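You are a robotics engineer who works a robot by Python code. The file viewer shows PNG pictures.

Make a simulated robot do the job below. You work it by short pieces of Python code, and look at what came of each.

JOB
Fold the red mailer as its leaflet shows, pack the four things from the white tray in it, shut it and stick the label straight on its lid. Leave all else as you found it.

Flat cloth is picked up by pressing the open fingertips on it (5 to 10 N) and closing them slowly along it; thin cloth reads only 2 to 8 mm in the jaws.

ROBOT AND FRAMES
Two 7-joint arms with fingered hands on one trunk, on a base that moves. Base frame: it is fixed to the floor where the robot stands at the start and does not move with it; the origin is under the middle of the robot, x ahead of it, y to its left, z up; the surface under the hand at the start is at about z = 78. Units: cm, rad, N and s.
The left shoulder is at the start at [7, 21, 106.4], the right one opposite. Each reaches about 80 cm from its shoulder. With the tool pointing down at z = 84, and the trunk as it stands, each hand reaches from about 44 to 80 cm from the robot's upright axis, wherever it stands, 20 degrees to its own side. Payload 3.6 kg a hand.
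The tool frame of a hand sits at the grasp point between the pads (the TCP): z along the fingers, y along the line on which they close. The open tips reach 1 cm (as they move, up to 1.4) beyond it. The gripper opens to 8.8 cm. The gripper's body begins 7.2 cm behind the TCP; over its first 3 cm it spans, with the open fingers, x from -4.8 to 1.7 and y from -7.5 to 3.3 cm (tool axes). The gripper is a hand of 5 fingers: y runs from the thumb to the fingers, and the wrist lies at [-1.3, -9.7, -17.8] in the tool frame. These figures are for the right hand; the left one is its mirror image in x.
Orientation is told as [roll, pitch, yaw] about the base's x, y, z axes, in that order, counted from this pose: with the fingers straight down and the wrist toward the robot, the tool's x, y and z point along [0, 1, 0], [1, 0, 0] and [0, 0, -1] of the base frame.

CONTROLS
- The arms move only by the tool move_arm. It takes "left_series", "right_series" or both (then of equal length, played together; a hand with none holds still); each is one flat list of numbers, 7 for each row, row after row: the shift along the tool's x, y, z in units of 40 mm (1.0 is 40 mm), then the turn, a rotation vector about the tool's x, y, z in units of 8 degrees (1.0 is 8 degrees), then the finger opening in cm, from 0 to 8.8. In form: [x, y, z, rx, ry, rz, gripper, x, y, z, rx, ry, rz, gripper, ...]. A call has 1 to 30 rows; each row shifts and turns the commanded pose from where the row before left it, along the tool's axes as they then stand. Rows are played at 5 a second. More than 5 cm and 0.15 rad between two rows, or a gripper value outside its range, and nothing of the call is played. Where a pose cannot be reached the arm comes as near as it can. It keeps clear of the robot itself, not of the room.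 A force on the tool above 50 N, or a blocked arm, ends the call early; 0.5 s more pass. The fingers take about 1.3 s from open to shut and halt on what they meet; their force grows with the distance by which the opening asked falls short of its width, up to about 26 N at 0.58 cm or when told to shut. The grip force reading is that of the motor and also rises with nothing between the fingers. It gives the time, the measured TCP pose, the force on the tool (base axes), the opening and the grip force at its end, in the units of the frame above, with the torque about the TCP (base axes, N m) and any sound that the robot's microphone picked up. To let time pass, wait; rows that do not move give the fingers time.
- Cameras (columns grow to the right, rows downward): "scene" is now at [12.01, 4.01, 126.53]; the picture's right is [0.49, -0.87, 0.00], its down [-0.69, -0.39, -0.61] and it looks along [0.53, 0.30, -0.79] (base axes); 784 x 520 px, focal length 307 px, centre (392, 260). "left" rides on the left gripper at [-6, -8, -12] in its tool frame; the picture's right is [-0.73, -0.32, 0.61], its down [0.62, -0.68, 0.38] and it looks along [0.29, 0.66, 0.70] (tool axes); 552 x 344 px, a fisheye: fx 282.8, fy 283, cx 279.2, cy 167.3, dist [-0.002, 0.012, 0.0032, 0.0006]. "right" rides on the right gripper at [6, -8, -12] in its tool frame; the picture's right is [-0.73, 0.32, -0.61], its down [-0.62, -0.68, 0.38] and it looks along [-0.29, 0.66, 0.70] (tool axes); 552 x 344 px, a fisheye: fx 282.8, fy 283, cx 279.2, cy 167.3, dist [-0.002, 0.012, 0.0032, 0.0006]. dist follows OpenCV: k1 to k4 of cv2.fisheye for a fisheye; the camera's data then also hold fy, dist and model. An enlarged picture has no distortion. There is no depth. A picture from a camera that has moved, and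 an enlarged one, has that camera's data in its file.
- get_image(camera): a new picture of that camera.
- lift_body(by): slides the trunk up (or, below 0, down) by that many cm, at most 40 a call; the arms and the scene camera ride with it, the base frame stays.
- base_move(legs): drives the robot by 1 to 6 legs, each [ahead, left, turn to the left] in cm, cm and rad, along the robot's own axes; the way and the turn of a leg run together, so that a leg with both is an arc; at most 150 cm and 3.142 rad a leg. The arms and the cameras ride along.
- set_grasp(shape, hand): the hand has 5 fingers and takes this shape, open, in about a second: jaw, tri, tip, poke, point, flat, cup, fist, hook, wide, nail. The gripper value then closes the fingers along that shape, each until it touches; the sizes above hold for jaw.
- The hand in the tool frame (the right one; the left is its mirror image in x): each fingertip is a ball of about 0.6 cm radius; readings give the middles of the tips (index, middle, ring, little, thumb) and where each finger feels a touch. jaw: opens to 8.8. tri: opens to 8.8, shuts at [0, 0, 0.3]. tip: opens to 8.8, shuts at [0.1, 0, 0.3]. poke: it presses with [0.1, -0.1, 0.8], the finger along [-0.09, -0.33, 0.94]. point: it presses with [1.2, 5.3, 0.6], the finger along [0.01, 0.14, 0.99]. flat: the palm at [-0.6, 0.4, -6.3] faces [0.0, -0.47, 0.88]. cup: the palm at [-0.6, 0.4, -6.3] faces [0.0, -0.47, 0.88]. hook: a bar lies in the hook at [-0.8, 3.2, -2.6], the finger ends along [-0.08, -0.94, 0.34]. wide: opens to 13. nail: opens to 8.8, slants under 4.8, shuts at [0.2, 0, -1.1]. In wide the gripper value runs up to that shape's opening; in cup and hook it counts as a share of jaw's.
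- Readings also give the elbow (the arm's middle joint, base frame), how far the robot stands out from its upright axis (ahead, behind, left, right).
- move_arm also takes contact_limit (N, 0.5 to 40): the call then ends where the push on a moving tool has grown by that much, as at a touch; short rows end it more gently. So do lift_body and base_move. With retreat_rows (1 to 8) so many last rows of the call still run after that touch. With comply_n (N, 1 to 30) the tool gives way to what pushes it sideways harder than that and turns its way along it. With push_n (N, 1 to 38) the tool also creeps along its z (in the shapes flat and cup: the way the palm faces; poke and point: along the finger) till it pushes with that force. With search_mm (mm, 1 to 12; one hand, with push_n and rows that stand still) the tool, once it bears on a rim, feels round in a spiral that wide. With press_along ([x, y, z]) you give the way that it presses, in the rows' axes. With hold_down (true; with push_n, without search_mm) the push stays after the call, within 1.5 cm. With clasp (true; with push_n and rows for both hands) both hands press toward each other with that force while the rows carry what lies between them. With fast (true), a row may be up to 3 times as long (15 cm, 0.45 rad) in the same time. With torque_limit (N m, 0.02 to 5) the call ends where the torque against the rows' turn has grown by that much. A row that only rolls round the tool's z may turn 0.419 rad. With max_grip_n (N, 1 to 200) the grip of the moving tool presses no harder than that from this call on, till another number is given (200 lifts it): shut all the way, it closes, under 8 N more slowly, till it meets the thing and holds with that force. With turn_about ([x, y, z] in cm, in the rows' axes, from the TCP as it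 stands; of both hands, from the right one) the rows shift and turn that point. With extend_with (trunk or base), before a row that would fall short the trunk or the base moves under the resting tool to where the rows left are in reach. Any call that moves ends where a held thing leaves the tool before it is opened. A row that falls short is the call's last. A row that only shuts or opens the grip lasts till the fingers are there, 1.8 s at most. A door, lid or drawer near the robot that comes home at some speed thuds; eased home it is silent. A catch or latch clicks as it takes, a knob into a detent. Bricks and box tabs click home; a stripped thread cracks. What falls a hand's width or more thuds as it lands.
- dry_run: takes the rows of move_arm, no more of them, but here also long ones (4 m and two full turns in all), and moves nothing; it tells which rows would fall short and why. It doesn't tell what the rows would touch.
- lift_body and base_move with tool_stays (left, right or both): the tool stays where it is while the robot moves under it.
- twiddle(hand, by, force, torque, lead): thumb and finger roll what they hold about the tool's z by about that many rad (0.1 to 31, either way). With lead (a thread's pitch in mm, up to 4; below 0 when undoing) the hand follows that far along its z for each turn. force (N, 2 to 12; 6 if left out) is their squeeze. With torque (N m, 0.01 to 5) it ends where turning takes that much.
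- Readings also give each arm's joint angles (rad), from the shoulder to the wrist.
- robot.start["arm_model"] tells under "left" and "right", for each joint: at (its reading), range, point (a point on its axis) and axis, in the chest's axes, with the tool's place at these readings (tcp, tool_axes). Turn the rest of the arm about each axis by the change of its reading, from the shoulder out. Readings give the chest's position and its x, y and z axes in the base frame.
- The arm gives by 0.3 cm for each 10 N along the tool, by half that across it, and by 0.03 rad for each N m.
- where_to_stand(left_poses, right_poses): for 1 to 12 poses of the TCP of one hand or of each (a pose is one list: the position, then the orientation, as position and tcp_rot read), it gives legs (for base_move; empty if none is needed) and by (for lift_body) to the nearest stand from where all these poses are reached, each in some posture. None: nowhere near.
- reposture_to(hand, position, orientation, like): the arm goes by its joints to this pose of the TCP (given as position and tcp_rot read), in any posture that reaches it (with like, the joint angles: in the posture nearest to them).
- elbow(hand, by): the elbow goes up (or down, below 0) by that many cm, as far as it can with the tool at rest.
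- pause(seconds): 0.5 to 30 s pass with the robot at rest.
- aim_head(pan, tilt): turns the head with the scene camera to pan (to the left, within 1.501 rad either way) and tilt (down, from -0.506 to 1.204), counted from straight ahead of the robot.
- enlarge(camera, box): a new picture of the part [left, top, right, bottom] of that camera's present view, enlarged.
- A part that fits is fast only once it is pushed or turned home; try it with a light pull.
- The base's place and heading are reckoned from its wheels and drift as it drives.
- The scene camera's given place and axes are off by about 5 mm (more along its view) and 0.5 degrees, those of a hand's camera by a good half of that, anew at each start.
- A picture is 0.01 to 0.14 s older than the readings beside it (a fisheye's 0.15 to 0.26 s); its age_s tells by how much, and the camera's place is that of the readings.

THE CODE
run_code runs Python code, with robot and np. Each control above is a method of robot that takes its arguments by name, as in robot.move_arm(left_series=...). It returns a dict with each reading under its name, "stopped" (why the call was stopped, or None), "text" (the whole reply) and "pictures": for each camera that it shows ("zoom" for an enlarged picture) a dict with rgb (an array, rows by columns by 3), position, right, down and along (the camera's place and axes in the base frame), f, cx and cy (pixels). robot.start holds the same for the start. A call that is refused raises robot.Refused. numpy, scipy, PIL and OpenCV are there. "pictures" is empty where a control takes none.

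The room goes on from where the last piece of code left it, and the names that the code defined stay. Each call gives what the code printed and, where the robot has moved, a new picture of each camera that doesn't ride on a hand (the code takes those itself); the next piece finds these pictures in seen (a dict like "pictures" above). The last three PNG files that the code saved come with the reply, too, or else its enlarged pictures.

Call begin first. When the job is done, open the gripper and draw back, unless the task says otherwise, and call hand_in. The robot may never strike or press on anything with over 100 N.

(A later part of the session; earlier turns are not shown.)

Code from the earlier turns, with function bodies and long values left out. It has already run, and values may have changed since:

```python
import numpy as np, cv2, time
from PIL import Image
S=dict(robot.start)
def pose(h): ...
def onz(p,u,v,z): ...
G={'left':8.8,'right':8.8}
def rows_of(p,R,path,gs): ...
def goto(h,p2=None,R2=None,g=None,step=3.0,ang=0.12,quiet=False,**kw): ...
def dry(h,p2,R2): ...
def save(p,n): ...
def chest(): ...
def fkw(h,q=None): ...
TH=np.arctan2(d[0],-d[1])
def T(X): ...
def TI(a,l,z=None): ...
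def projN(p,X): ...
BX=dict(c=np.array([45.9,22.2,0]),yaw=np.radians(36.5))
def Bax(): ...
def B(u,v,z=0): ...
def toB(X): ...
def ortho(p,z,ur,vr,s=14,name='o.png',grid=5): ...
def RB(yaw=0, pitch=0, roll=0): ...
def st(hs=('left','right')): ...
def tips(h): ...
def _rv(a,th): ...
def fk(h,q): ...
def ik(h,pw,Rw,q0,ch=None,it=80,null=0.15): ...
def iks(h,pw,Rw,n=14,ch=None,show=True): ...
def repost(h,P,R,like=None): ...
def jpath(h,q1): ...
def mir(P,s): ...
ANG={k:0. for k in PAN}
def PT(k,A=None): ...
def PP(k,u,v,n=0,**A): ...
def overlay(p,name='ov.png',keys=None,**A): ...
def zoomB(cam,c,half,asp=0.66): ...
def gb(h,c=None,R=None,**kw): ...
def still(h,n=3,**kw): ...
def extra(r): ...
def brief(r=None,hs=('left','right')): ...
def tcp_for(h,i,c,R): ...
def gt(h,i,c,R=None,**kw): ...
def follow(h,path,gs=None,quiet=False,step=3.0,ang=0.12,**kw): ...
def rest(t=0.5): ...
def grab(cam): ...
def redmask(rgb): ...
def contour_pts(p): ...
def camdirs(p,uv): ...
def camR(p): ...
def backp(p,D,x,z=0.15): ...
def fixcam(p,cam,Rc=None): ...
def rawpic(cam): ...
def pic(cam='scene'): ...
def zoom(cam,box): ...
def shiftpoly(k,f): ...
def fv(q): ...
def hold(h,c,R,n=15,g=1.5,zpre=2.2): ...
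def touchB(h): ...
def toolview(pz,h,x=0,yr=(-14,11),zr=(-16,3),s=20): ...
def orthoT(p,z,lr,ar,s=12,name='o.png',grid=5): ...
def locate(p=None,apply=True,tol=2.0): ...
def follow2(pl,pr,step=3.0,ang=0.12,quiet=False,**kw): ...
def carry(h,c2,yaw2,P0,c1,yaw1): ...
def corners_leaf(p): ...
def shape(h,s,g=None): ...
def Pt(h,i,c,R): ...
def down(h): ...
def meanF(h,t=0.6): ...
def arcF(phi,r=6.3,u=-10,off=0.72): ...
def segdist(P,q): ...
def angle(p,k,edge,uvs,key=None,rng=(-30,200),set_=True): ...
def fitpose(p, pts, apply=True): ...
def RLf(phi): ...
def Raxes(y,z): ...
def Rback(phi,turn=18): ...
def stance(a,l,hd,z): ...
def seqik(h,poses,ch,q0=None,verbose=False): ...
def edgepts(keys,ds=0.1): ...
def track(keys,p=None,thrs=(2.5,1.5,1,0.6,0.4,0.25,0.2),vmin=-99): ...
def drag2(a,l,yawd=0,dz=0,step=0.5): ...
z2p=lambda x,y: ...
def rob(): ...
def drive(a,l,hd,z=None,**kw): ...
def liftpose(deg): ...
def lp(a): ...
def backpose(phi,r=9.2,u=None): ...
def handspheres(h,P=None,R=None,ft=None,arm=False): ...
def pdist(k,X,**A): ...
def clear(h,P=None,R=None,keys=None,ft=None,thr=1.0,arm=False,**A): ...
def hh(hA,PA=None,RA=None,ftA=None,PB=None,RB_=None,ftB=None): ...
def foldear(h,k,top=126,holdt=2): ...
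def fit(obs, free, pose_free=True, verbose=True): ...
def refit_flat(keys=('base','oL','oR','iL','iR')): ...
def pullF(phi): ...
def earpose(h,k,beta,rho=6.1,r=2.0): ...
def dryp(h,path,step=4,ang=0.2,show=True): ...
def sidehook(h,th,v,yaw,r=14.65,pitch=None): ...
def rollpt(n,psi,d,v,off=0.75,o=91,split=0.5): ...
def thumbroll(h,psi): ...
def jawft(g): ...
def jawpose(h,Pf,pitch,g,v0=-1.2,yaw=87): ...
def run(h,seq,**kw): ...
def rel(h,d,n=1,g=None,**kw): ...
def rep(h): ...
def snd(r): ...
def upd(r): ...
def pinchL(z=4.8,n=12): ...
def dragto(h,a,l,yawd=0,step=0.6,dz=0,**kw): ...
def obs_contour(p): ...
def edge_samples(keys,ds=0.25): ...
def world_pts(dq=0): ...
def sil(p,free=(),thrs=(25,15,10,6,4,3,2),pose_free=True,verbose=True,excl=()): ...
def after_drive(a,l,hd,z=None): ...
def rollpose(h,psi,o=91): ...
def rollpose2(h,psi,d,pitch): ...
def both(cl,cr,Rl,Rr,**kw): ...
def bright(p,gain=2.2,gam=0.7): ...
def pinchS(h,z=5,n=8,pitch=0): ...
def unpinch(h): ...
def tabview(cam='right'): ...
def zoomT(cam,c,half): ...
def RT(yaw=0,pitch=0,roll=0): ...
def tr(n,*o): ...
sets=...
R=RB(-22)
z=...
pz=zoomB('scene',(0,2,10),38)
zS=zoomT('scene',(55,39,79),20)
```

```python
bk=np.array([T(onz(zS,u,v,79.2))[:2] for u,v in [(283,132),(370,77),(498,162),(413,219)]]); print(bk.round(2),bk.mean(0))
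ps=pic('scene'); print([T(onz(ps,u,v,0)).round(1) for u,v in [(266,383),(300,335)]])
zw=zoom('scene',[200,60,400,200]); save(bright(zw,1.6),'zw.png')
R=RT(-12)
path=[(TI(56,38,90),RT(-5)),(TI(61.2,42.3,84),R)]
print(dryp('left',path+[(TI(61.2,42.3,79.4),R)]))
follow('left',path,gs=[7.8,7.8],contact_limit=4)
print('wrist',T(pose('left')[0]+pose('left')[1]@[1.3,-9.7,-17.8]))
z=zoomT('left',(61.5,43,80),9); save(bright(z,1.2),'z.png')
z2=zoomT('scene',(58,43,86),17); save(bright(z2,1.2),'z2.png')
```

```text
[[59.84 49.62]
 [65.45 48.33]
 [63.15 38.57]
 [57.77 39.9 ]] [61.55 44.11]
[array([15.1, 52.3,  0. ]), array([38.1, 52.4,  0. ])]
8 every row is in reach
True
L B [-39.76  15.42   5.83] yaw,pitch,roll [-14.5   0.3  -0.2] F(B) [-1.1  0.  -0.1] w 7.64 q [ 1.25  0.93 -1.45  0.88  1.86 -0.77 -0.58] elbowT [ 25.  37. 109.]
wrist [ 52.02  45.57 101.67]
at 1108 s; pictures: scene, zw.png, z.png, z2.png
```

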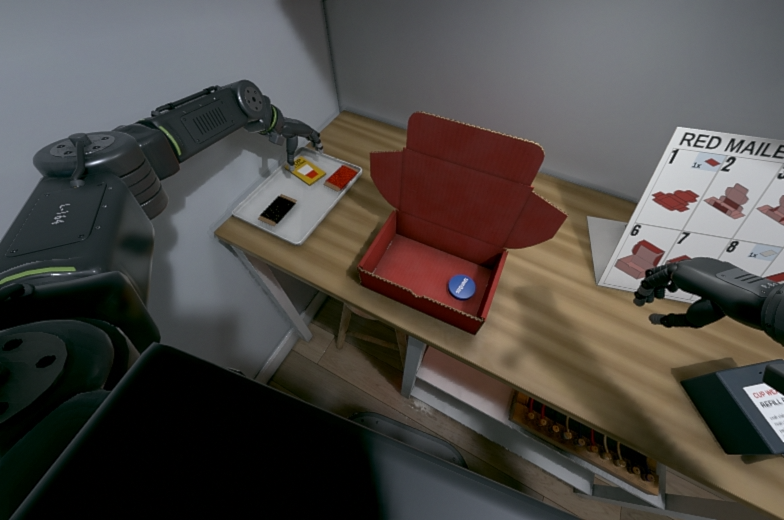

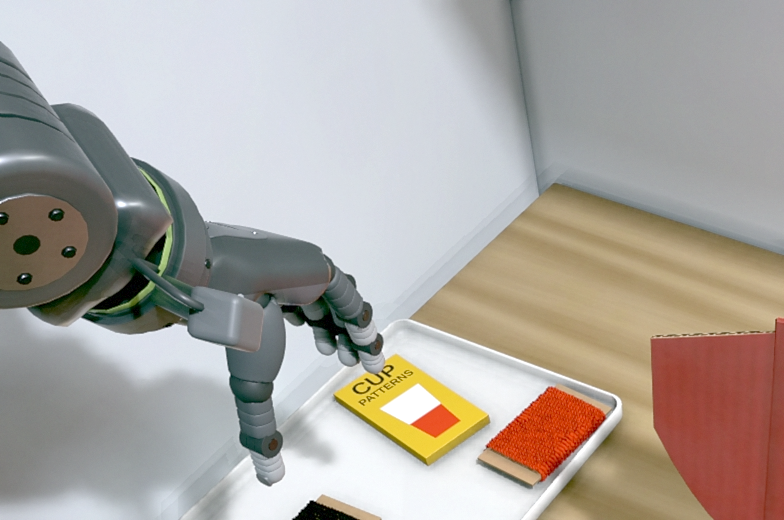

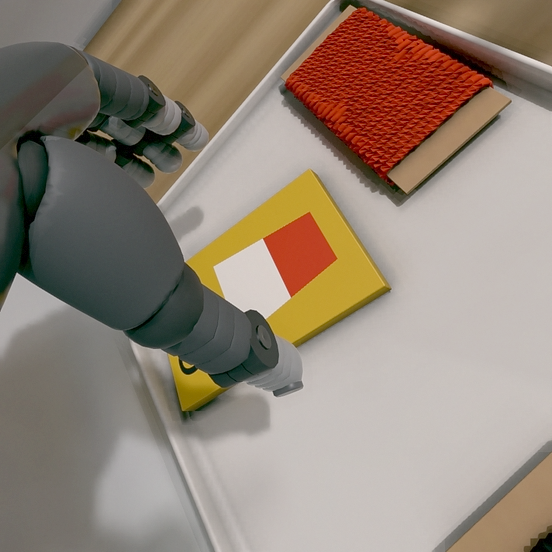

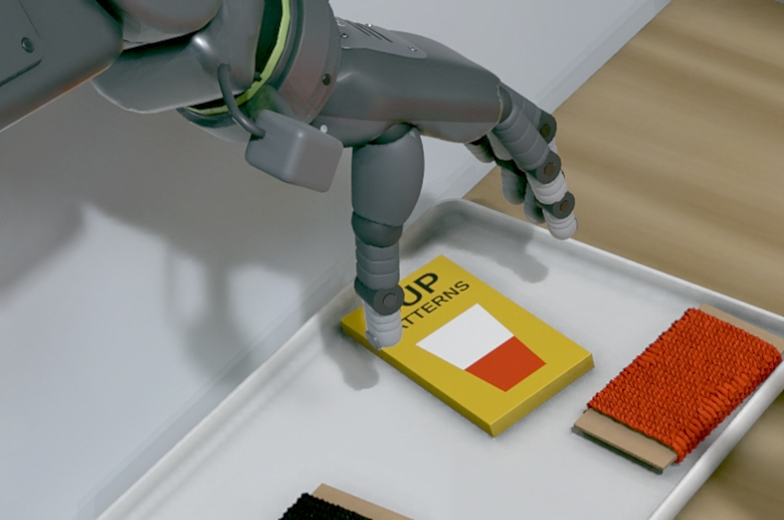

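```python
print([T(onz(z,u,v,79.15)).round(1) for u,v in [(310,170),(388,286),(184,410)]])
R=RT(-13)
goto('left',TI(61.25,42.6,80.6),R,quiet=True,contact_limit=4)
goto('left',TI(61.25,42.6,78.6),step=0.2,contact_limit=2.5)
print(T(pose('left')[0]).round(2),[T(B(*t)).round(1) for t in tips('left')])
z=zoomT('left',(61.5,43,80),8); save(bright(z,1.2),'z.png')
z2=zoomT('scene',(61,43,81),10); save(bright(z2,1.2),'z2.png')
```

```text
[array([63.2, 38.7, 79.2]), array([57.6, 39.9, 79.2]), array([59.9, 49.5, 79.2])]
    left_touch : [None, [0.73, 4.71, 1.0], None, None, None]
   STOP: stopped in row 10 (left hand): the force on the tool changed by as much as was asked; the commanded pose now lies on the row's line, as far along as t
L B [-40.33  15.72   1.27] yaw,pitch,roll [-15.3  -0.2   0.1] F(B) [-0.1 -1.6  1.1] w 7.7 q [ 1.15  0.82 -1.36  0.67  1.94 -0.76 -0.79] elbowT [ 26.  35. 106.]
[61.41 42.8  79.27] [array([65.6, 41.3, 79. ]), array([66.1, 42.7, 79. ]), array([66.3, 44.1, 79.3]), array([66.5, 45.3, 80.7]), array([56.8, 43.9, 79. ])]
at 1112 s; pictures: scene, z.png, z2.png
```

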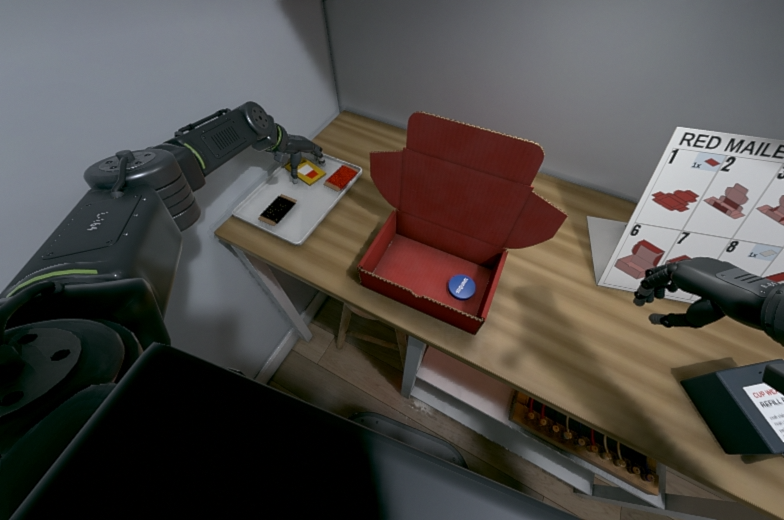

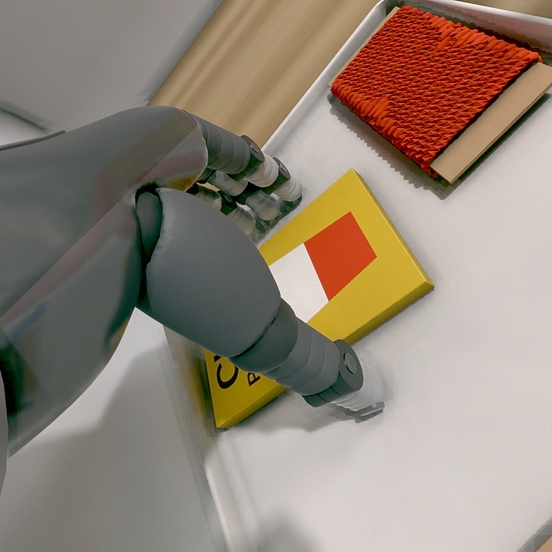

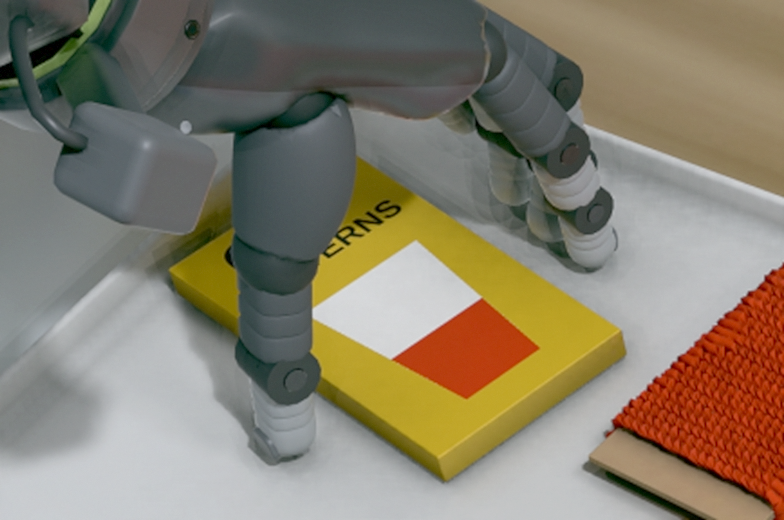

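```python
rel('left',(0,0,1.5),2)
shape('left','tri',7.0)
goto('left',TI(61.3,43.0,80.0),R,quiet=True,contact_limit=4)
goto('left',TI(61.3,43.0,78.6),step=0.15,contact_limit=2.0)
print(T(pose('left')[0]).round(2),[T(B(*t)).round(1) for t in tips('left')])
G['left']=0
r=still('left',7,max_grip_n=10); brief(r,('left',)); print(S['left_finger_force'],S['left_fingertips'])
rel('left',(0.4,0,2),4)
print(S['left_width'],S['left_finger_force'])
z=zoomT('left',(61.5,43,81),8); save(bright(z,1.2),'z.png')
z2=zoomT('scene',(61,43,81),10); save(bright(z2,1.2),'z2.png')
```

```text
left_touch : [None, [1.02, 4.21, 0.97], None, None, None]
   STOP: stopped in row 7 (left hand): the force on the tool changed by as much as was asked; the commanded pose now lies on the row's line, as far along as th
L B [-40.64  15.62   1.35] yaw,pitch,roll [-15.3  -0.1   0.1] F(B) [ 0.3 -0.6  1.3] w 7.09 q [ 1.14  0.82 -1.34  0.65  1.93 -0.77 -0.8 ] elbowT [ 27.  34. 106.]
[61.3  43.11 79.35] [array([65. , 41.6, 79.1]), array([65.5, 42.9, 79.1]), array([61.2, 45.3, 83.9]), array([61.3, 46.2, 84.6]), array([57.3, 44.1, 79.1])]
    left_mean force : [0.23, 0.12, 0.64]
    left_touch : [[-0.71, 2.81, 0.27], [0.72, 2.75, 0.39], None, None, [-0.05, -3.02, 0.25]]
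    right_mean force : [0.03, 0.09, 0.08]
L B [-40.65  15.62   1.36] yaw,pitch,roll [-15.3  -0.1   0.1] F(B) [-0.9  0.5  0.5] w 5.25 q [ 1.14  0.81 -1.34  0.65  1.93 -0.77 -0.8 ] elbowT [ 27.  34. 106.]
10.4 [[-0.67, 3.15, 0.25], [0.69, 3.3, 0.32], [2.14, -0.56, -5.29], [2.96, -0.54, -5.84], [0.06, -3.41, 0.28]]
5.28 10.2
at 1122 s; pictures: scene, z.png, z2.png
```

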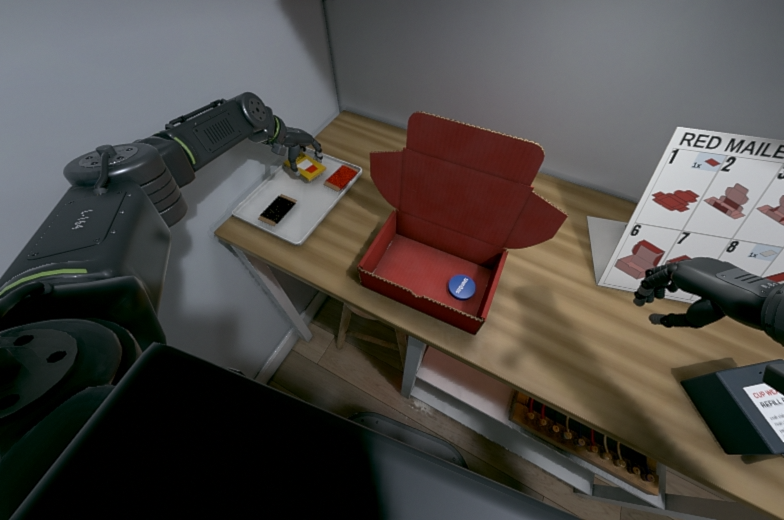

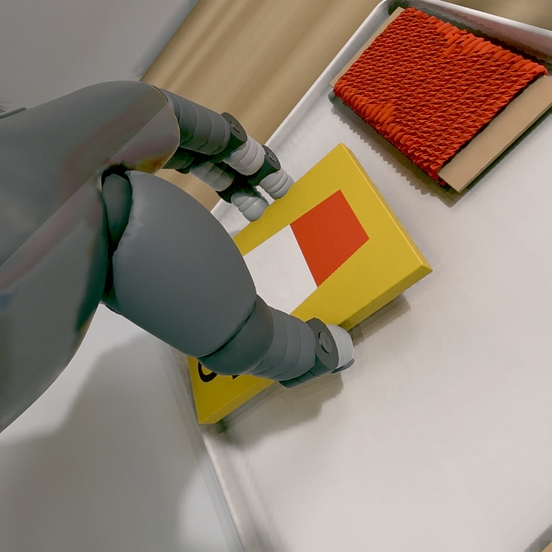

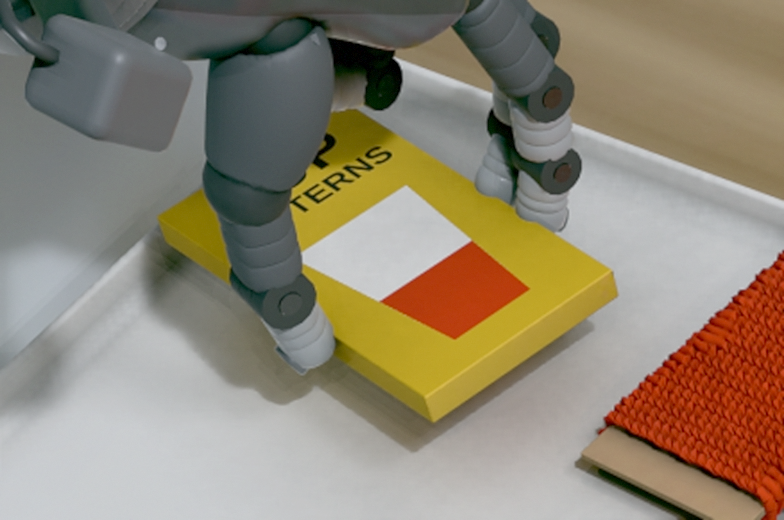

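```python
path=[(TI(59,40,86),RT(-10)),(TI(48,32,91),RB(-5)),(B(-18,-0.5,12),RB(-3)),(B(-3.4,1.0,12),RB(0))]
ok=dryp('left',path+[(B(-3.4,1.0,1.2),RB(0))])
print(clear('left',B(-3.4,1.0,1.2),RB(0),thr=1.5),clear('left',B(-3.4,1.0,12),RB(0),thr=2))
if ok:
    follow('left',path,step=2.5)
    print(S['left_width'])
z=zoomB('left',(-4,1,6),12); save(bright(z,1.5),'z.png')
```

```text
17 every row is in reach
{'f0:base': 1.0, 'f0:table': 1.2, 'tip0:base': 0.1, 'tip0:table': 0.3, 'f1:K': 1.2, 'f1:base': 1.0, 'f1:table': 1.2, 'tip1:base': 0.1, 'tip1:table': 0.3, 'th:base': 1.3, 'th:table': 1.5, 'tip4:base': 0.1, 'tip4:table': 0.3} {'f1:lid': 1.6}
    left_touch : [[-0.71, 2.79, 0.39], [0.78, 2.8, 0.28], None, None, [-0.09, -3.06, 0.31]]
L B [-3.17  0.9  11.8 ] yaw,pitch,roll [-0.3  0.1  0.1] F(B) [-0.   1.3 -0.9] w 5.32 q [ 1.46  0.75 -1.71  2.24  0.73 -1.38  1.5 ] elbowT [ 30.  34. 111.]
5.32
at 1127 s; pictures: scene, z.png
```

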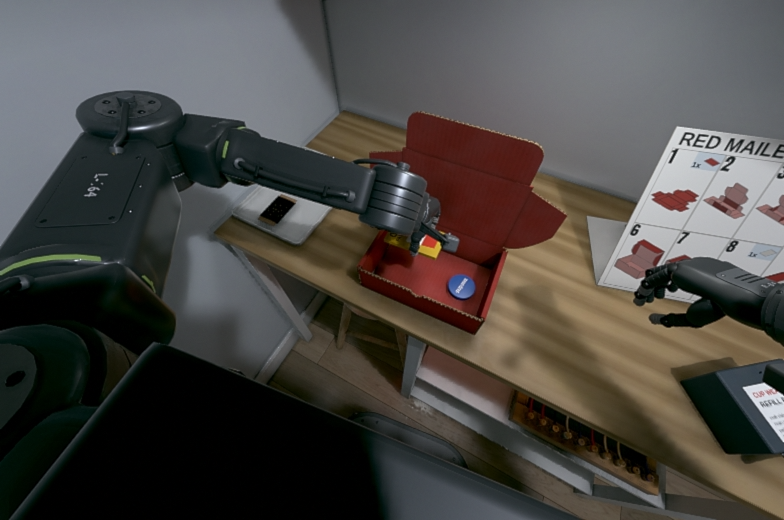

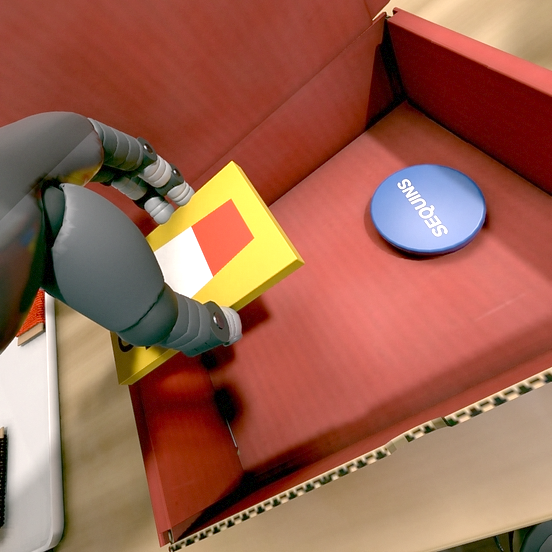

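```python
r=gb('left',(-3.4,1.0,2.4),RB(0),contact_limit=3,step=1.0)
if not r['stopped']:
    gb('left',(-3.4,1.0,0.6),step=0.2,contact_limit=2.5)
    if toB(pose('left')[0])[2]<1.6:
        G['left']=6.6; still('left',4)
        rel('left',(0,0,11),5)
z=zoomB('left',(-2,1,2),13); save(bright(z,1.5),'z.png')
print(st())
# plan for the black card
for path in ([(B(-20,-3,13),RB(0)),(TI(48,38,90),RT(45)),(TI(47.8,41.2,84),RT(92)),(TI(47.8,41.2,79.3),RT(92))],):
    print(dryp('left',path)); seqik('left',path,chest(),q0=S['left_joint angles'],verbose=True)
```

```text
left_touch : [[-0.63, 2.81, 0.44], [0.73, 2.81, 0.26], None, None, [0.11, -3.01, 0.29]]
L B [-3.52  0.93  2.41] yaw,pitch,roll [-0.  -0.3 -0.1] F(B) [-0.8  1.1  0.8] w 5.33 q [ 1.37  0.7  -1.93  2.11  0.48 -1.21  1.65] elbowT [ 30.  33. 109.]
    left_touch : [[-0.68, 2.85, 0.43], [0.68, 2.84, 0.29], None, None, [-0.02, -3.04, 0.27]]
   STOP: stopped in row 9 (left hand): the force on the tool changed by as much as was asked; the commanded pose now lies on the row's line, as far along as th
L B [-3.52  1.18  1.21] yaw,pitch,roll [ 0.  -0.4  0. ] F(B) [-0.6  0.4  0. ] w 5.33 q [ 1.35  0.69 -1.93  2.08  0.45 -1.2   1.66] elbowT [ 30.  32. 108.]
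L B [-3.73  1.09 12.54] yaw,pitch,roll [ 0.2 -0.3 -0.2] F(B) [ 0.3 -1.2 -0.2] w 6.69 q [ 1.69  0.73 -1.93  2.24  0.78 -1.26  1.62] elbowT [ 30.  33. 117.]
R B [29.09 -2.85 20.01] yaw,pitch,roll [41.2 -4.9  0.1] F(B) [ 0.1 -0.2 -0.3] w 1.23 q [ 1.24  1.56 -1.22  2.48  1.33 -0.89  0.38] elbowT [ 21. -60. 115.]
None
17 every row is in reach
True
   [ 1.41  1.39 -1.63  2.35  0.84 -1.06  1.06] 0.0 0.16 [ 12.  42. 113.]
   [ 1.37  1.36 -1.56  1.94  0.82 -1.24  1.4 ] 0.0 0.18 [ 13.  42. 113.]
   [ 1.72  1.04 -2.19  1.62  1.05 -1.41  2.21] 0.0 0.0 [ 22.  39. 116.]
   [ 1.48  1.03 -2.02  1.54  0.95 -1.39  2.22] 0.0 0.03 [ 23.  39. 112.]
at 1137 s; pictures: scene, z.png
```

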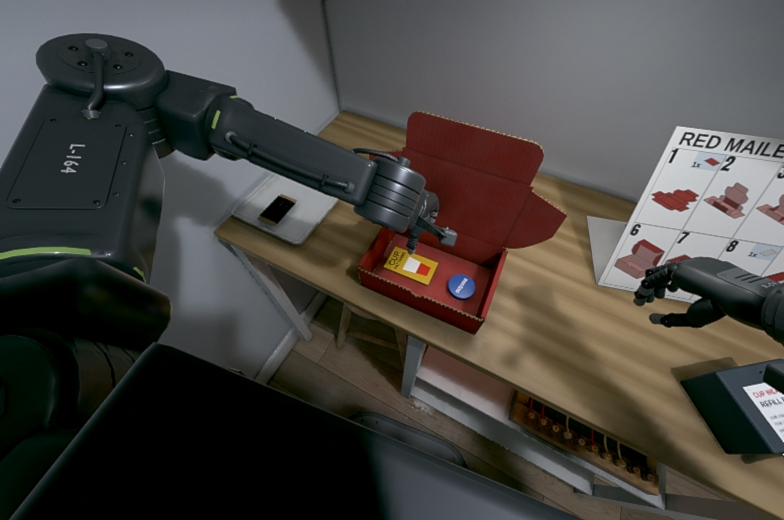

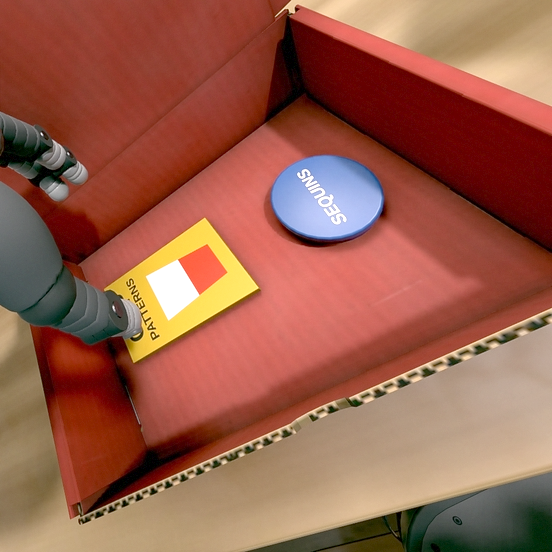

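```python
follow('left',[(B(-20,-3,13),RB(0)),(TI(48,38,90),RT(45)),(TI(47.6,41.5,84),RT(91))],gs=[7,7.2,7.2])
print(T(pose('left')[0]).round(2))
z=zoomT('left',(47.6,41.6,79),8); save(bright(z,1.3),'z.png')
z2=zoomT('scene',(47.6,41.6,81),10); save(bright(z2,1.3),'z2.png')
```

```text
L B [-39.33   1.89   5.78] yaw,pitch,roll [88.6 -0.5  0.1] F(B) [ 0.8 -0.3  0.4] w 7.25 q [ 1.71  1.05 -2.19  1.64  1.02 -1.42  2.21] elbowT [ 22.  39. 115.]
[47.63 41.22 83.78]
at 1143 s; pictures: scene, z.png, z2.png
```

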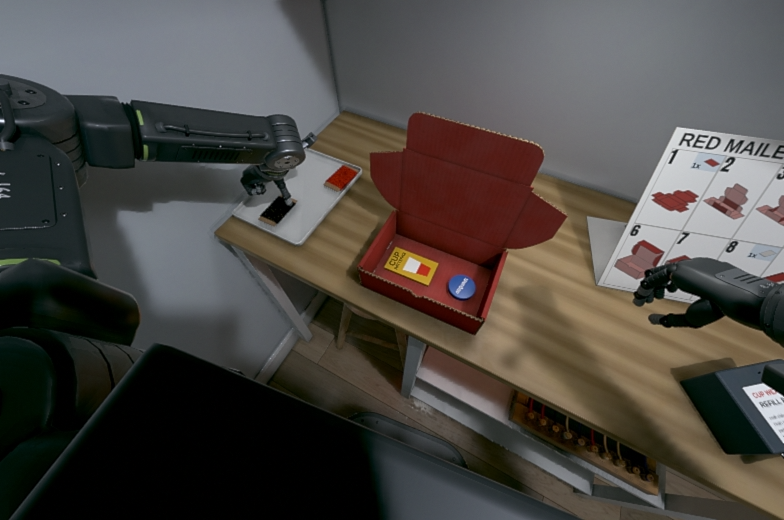

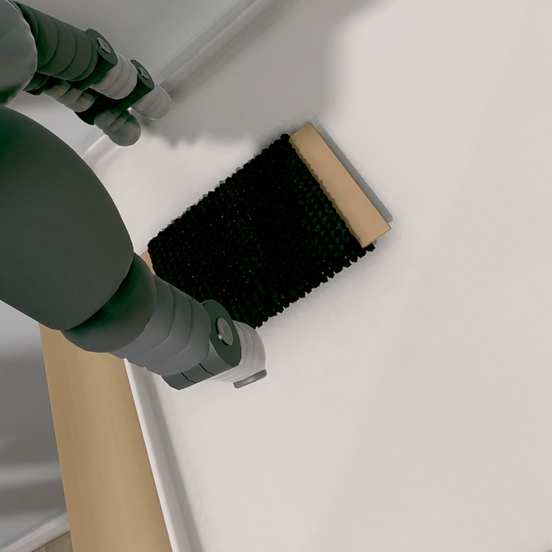

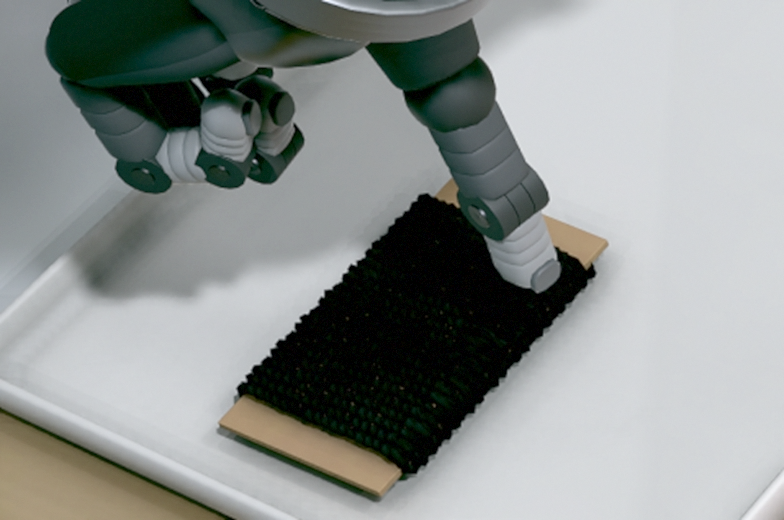

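```python
tr('far-right',(z,391,228),(z2,608,242))
c=np.array([T(onz(z2,u,v,78.9))[:2] for u,v in [(219,424),(380,492),(608,242)]]); print(c.round(2),(c[0]+c[2])/2)
print([T(onz(z,u,v,78.9)).round(1) for u,v in [(310,122),(391,228)]])
cc=(c[0]+c[2])/2
R=RT(91)
goto('left',TI(cc[0],cc[1],80.4),R,quiet=True,contact_limit=4)
goto('left',TI(cc[0],cc[1],78.6),R,step=0.15,contact_limit=2.0)
print(T(pose('left')[0]).round(2),[T(B(*t)).round(1) for t in tips('left')])
z=zoomT('left',(47.6,41.6,79),7); save(bright(z,1.3),'z.png')
z2=zoomT('scene',(47.6,41.6,80),9); save(bright(z2,1.3),'z2.png')
```

```text
far-right [51.95 39.34 78.86] [0.04, 0.04]
[[42.81 43.87]
 [42.97 39.13]
 [51.91 39.35]] [47.36 41.61]
[array([51.9, 44. , 78.9]), array([52. , 39.3, 78.9])]
   STOP: stopped in row 9 (left hand): the force on the tool changed by as much as was asked; the commanded pose now lies on the row's line, as far along as th
L B [-39.72   1.68   1.43] yaw,pitch,roll [88.6 -0.1 -0.1] F(B) [ 0.2  0.7 -0.3] w 7.26 q [ 1.6   1.02 -2.18  1.57  0.98 -1.33  2.25] elbowT [ 23.  39. 113.]
[47.41 41.6  79.43] [array([48.1, 45.8, 79. ]), array([46.6, 45.8, 79.1]), array([45.2, 41.1, 84. ]), array([44.4, 40.8, 84.6]), array([47.5, 37.3, 79.2])]
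at 1147 s; pictures: scene, z.png, z2.png
```

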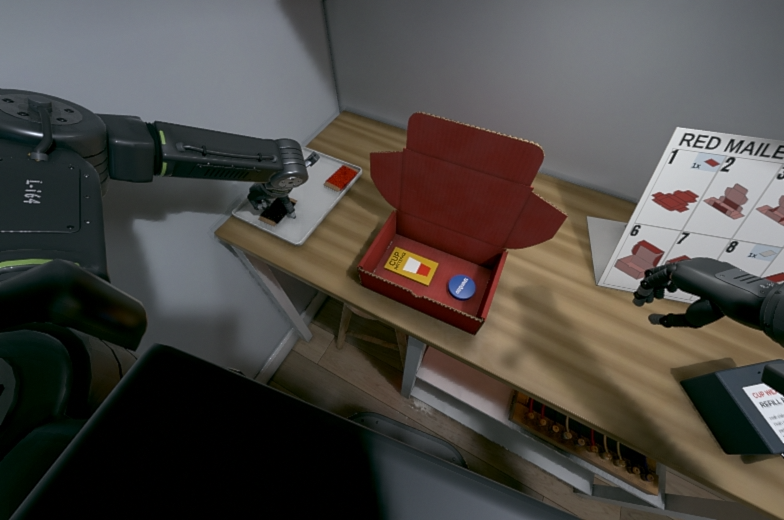

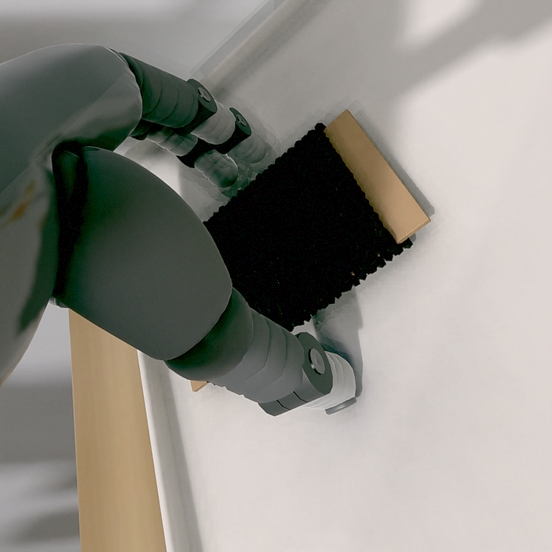

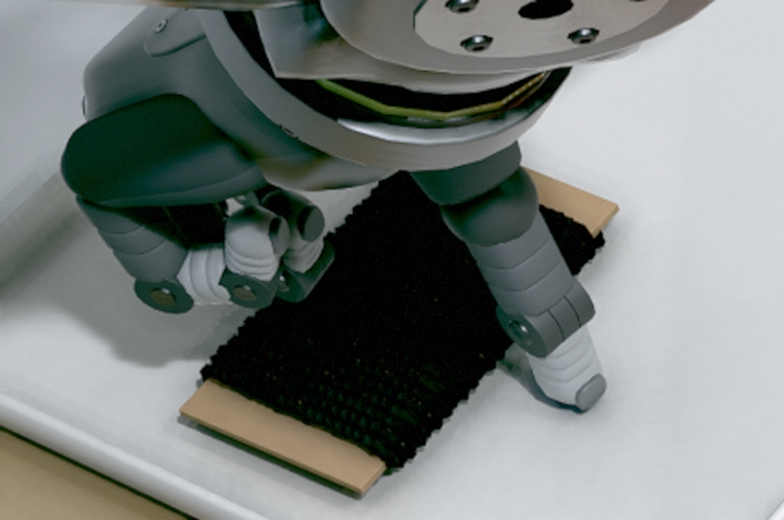

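```python
rel('left',(0,0,-0.06),1)
G['left']=0
r=still('left',7,max_grip_n=10); brief(r,('left',)); print(S['left_finger_force'],S['left_fingertips'])
rel('left',(0,0,2.5),4)
print(S['left_width'],S['left_finger_force'])
z=zoomT('left',(47.6,41.6,81),7); save(bright(z,1.3),'z.png')
z2=zoomT('scene',(47.6,41.6,81),9); save(bright(z2,1.3),'z2.png')
```

```text
left_mean force : [-0.46, 0.16, 1.87]
    left_touch : [[-0.81, 2.58, 0.28], [0.79, 2.73, 0.48], None, None, [0.02, -2.59, 0.35]]
    right_mean force : [0.12, 0.04, -0.01]
L B [-39.76   1.67   1.31] yaw,pitch,roll [88.6  0.5  0.2] F(B) [ 0.4 -1.3  1.6] w 4.67 q [ 1.6   1.02 -2.18  1.57  1.   -1.33  2.24] elbowT [ 23.  39. 113.]
10.4 [[-0.81, 3.04, 0.34], [0.7, 2.94, 0.38], [2.11, -0.6, -5.2], [2.96, -0.69, -5.74], [0.03, -3.03, 0.32]]
4.68 10.3
at 1151 s; pictures: scene, z.png, z2.png
```

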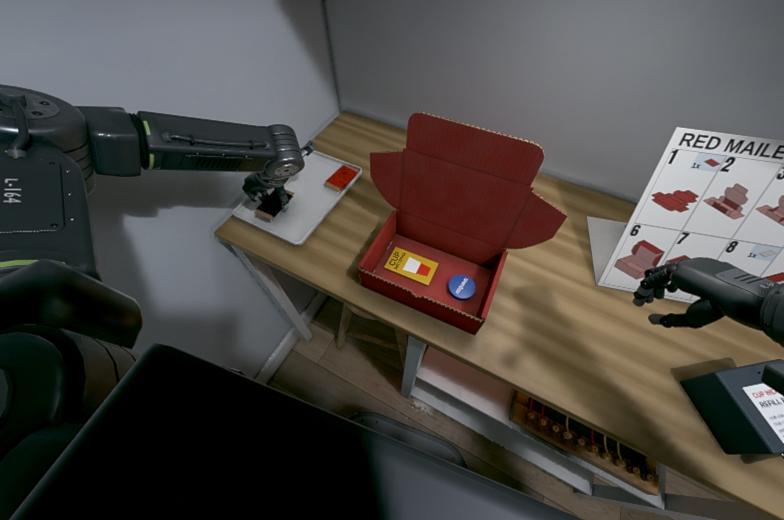

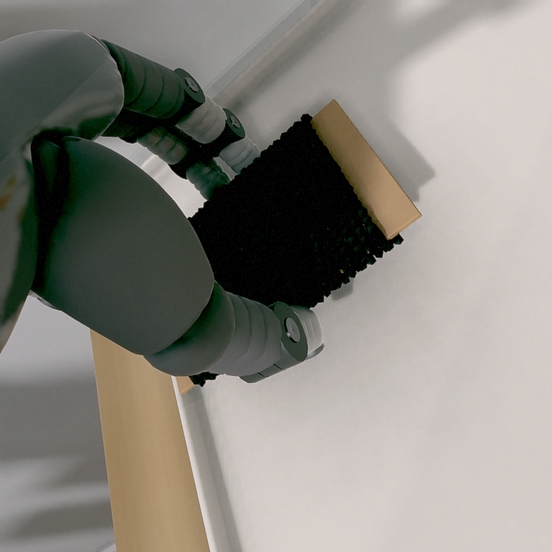

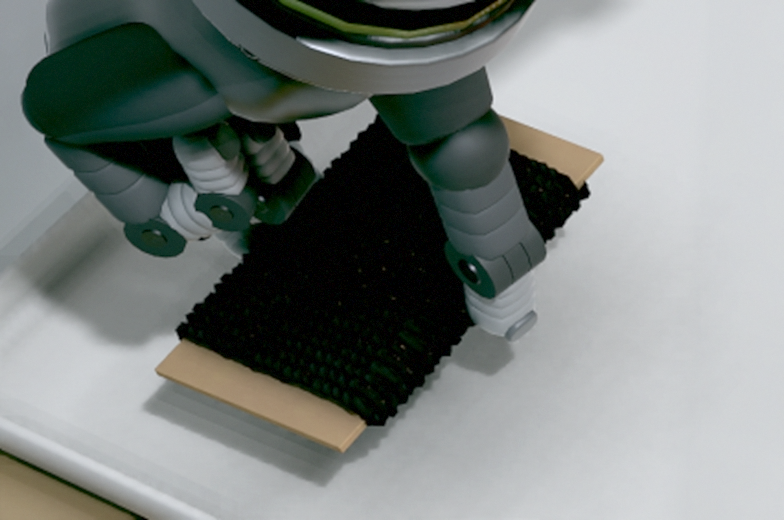

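```python
path=[(TI(47.5,39,87),RT(80)),(TI(47,33,91),RT(35)),(B(-18,-0.5,12),RB(0)),(B(-4.3,1.0,12),RB(0))]
ok=dryp('left',path+[(B(-4.3,1.0,1.5),RB(0))])
print(clear('left',B(-4.3,1.0,1.8),RB(0),thr=1.5))
if ok:
    follow('left',path,step=2.5)
    print(S['left_width'])
    r=gb('left',(-4.3,1.0,3.2),RB(0),contact_limit=3,step=1.0)
    if not r['stopped']:
        gb('left',(-4.3,1.0,1.0),step=0.2,contact_limit=2.5)
z=zoomB('left',(-4,1,2),10); save(bright(z,1.5),'z.png')
```

```text
17 every row is in reach
{'tip0:base': 0.7, 'tip0:table': 0.8, 'f1:K': 1.4, 'tip1:base': 0.6, 'tip1:table': 0.8, 'tip4:base': 0.7, 'tip4:table': 0.8}
    left_touch : [[-0.82, 2.55, 0.28], [0.65, 2.59, 0.29], None, None, [-0.04, -2.59, 0.23]]
L B [-4.24  0.81 11.83] yaw,pitch,roll [-0.2 -0.3  0.3] F(B) [-0.8 -0.7 -0.1] w 4.65 q [ 1.76  0.72 -2.04  2.25  0.77 -1.2   1.67] elbowT [ 30.  33. 118.]
4.65
    left_touch : [[-0.55, 2.66, 0.36], [0.75, 2.56, 0.28], None, None, [0.03, -2.57, 0.32]]
L B [-4.38  1.1   3.24] yaw,pitch,roll [-0.2  0.3  0.2] F(B) [ 0.2 -0.  -0.3] w 4.69 q [ 1.57  0.66 -2.12  2.12  0.54 -1.13  1.76] elbowT [ 32.  32. 113.]
    left_touch : [[-0.64, 2.61, 0.37], [0.68, 2.63, 0.36], None, None, [0.11, -2.61, 0.32]]
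   STOP: stopped in row 9 (left hand): the force on the tool changed by as much as was asked; the commanded pose now lies on the row's line, as far along as th
L B [-4.23  1.04  2.11] yaw,pitch,roll [-0.2  0.2  0.1] F(B) [0.1 0.2 0.5] w 4.76 q [ 1.54  0.65 -2.13  2.1   0.51 -1.13  1.78] elbowT [ 31.  32. 112.]
at 1163 s; pictures: scene, z.png
```

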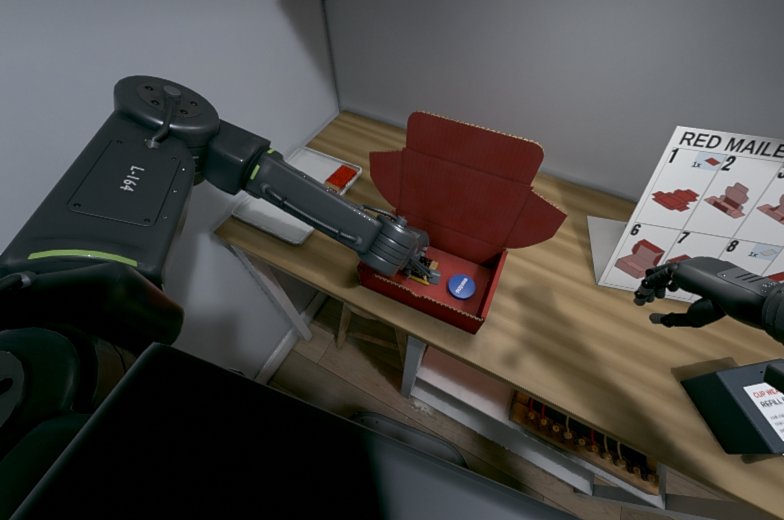

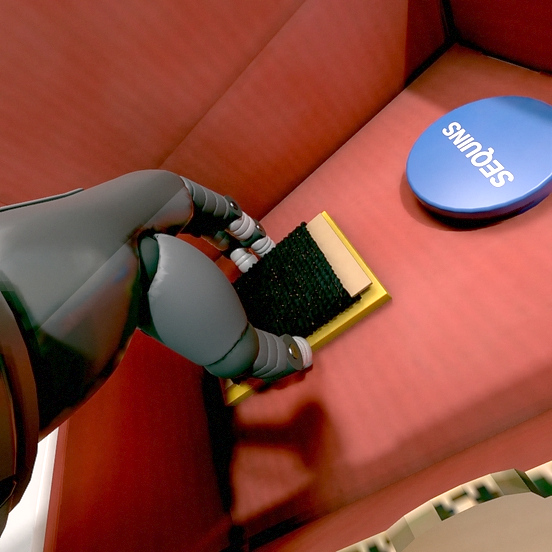

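```python
G['left']=6.2; still('left',4)
rel('left',(0,0,10),5)
path=[(B(-20,-3,13),RB(0)),(TI(52,35,90),RT(10)),(TI(63.3,34.3,84),RT(10))]
if dryp('left',path+[(TI(63.3,34.3,80),RT(10))]): follow('left',path,gs=[5,3,3])
print(T(pose('left')[0]).round(2))
z=zoomT('left',(63.5,34,79),8); save(bright(z,1.3),'z.png')
z2=zoomT('scene',(63.5,34,81),10); save(bright(z2,1.3),'z2.png')
```

```text
14 every row is in reach
L B [-31.94  17.14   5.96] yaw,pitch,roll [ 7.6 -0.1  0.1] F(B) [ 0.   0.2 -0.2] w 3.17 q [ 1.6   0.87 -2.07  1.26  1.31 -0.56  0.69] elbowT [ 26.  36. 114.]
[63.19 34.48 83.96]
at 1171 s; pictures: scene, z.png, z2.png
```

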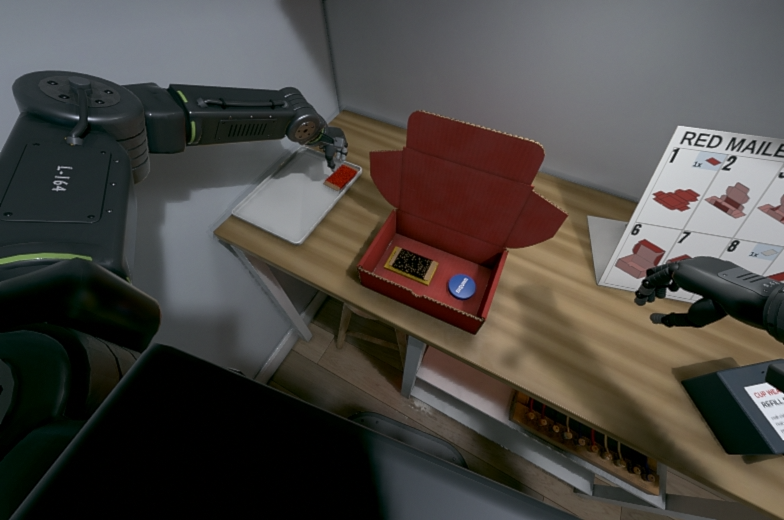

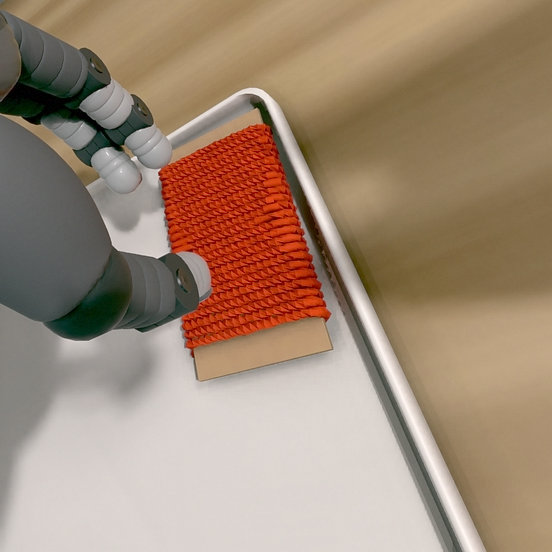

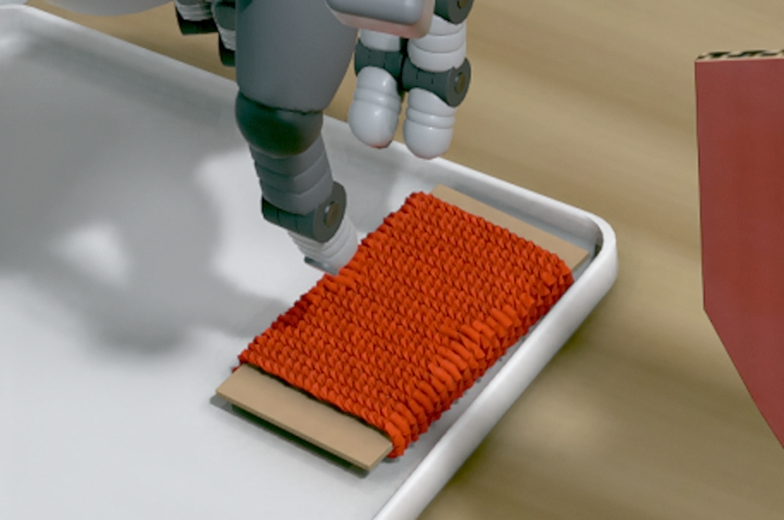

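```python
tr('nl',(z,197,381),(z2,215,391)); tr('nr',(z,332,348),(z2,368,465)); tr('fr',(z,258,108),(z2,588,254))
goto('left',TI(63.5,34.2,81.3),RT(5),quiet=True,contact_limit=4)
goto('left',TI(63.5,34.2,79.2),step=0.15,contact_limit=1.5)
print(T(pose('left')[0]).round(2))
def rowT(h,d,n,**kw):
    t=pose(h)[1].T@TI(*d)/4/n
    r=upd(robot.move_arm(**{h+'_series':[float(t[0]),float(t[1]),float(t[2]),0,0,0,float(G[h])]*n},**kw)); return r
r=still('left',4,push_n=2.5); brief(r,('left',))
r=rowT('left',(-0.9,1.2,0),5,push_n=2.5); brief(r,('left',))
z3=zoomT('scene',(63.5,34,81),10); save(bright(z3,1.3),'z2.png')
```

```text
nl [59.67 37.27 78.69] [0.01, 0.01]
nr [59.18 32.35 78.86] [0.04, 0.04]
fr [67.89 31.45 79.09] [0.03, 0.03]
    left_touch : [[-1.18, 2.19, 0.97], [1.09, 2.0, 1.0], None, None, None]
   STOP: stopped in row 7 (left hand): the force on the tool changed by as much as was asked; the commanded pose now lies on the row's line, as far along as th
L B [-31.54  17.52   2.66] yaw,pitch,roll [ 2.9  0.2 -0. ] F(B) [-0.1 -0.8  1.3] w 2.72 q [ 1.51  0.83 -2.05  1.15  1.43 -0.47  0.49] elbowT [ 27.  35. 112.]
[63.59 34.1  80.66]
    left_mean force : [0.13, -0.16, 1.28]
    left_touch : [[-0.98, 1.56, 0.94], None, None, None, None]
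    right_mean force : [-0.12, -0.02, 0.03]
L B [-31.59  17.45   2.46] yaw,pitch,roll [2.9 0.3 0. ] F(B) [0.7 0.1 1. ] w 2.52 q [ 1.5   0.83 -2.05  1.15  1.43 -0.46  0.49] elbowT [ 28.  35. 112.]
    left_touch : [None, [1.06, 1.97, 0.99], None, None, [-0.44, -2.42, 1.02]]
L B [-32.68  16.59   2.68] yaw,pitch,roll [ 2.9  0.2 -0. ] F(B) [1.1 0.8 3. ] w 3.02 q [ 1.5   0.87 -2.04  1.17  1.44 -0.46  0.46] elbowT [ 27.  36. 112.]
at 1178 s; pictures: scene, z2.png
```

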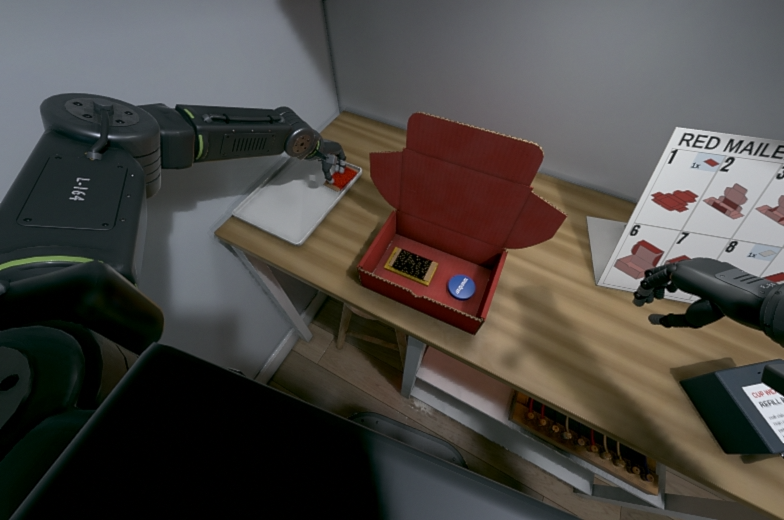

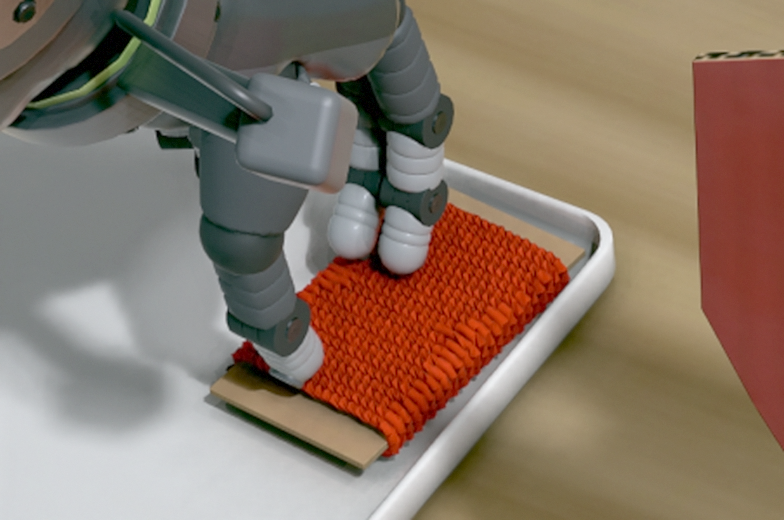

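```python
rel('left',(0,0,3),3)
goto('left',TI(61,36.5,84.5),RT(10),g=8.5,quiet=True)
z=zoomT('left',(62,33,79),6); save(bright(z,1.3),'z.png')
z2=zoomT('scene',(62,33,80),7); save(bright(z2,1.3),'z2.png')
a=orthoT(z,1.0,(39,28),(55,70),s=36,name=None,grid=1); b=orthoT(z,1.7,(39,28),(55,70),s=36,name=None,grid=1)
Image.fromarray(np.hstack([a,b])).save('o.png')
```

```text
at 1179 s; pictures: scene, z.png, z2.png, o.png
```

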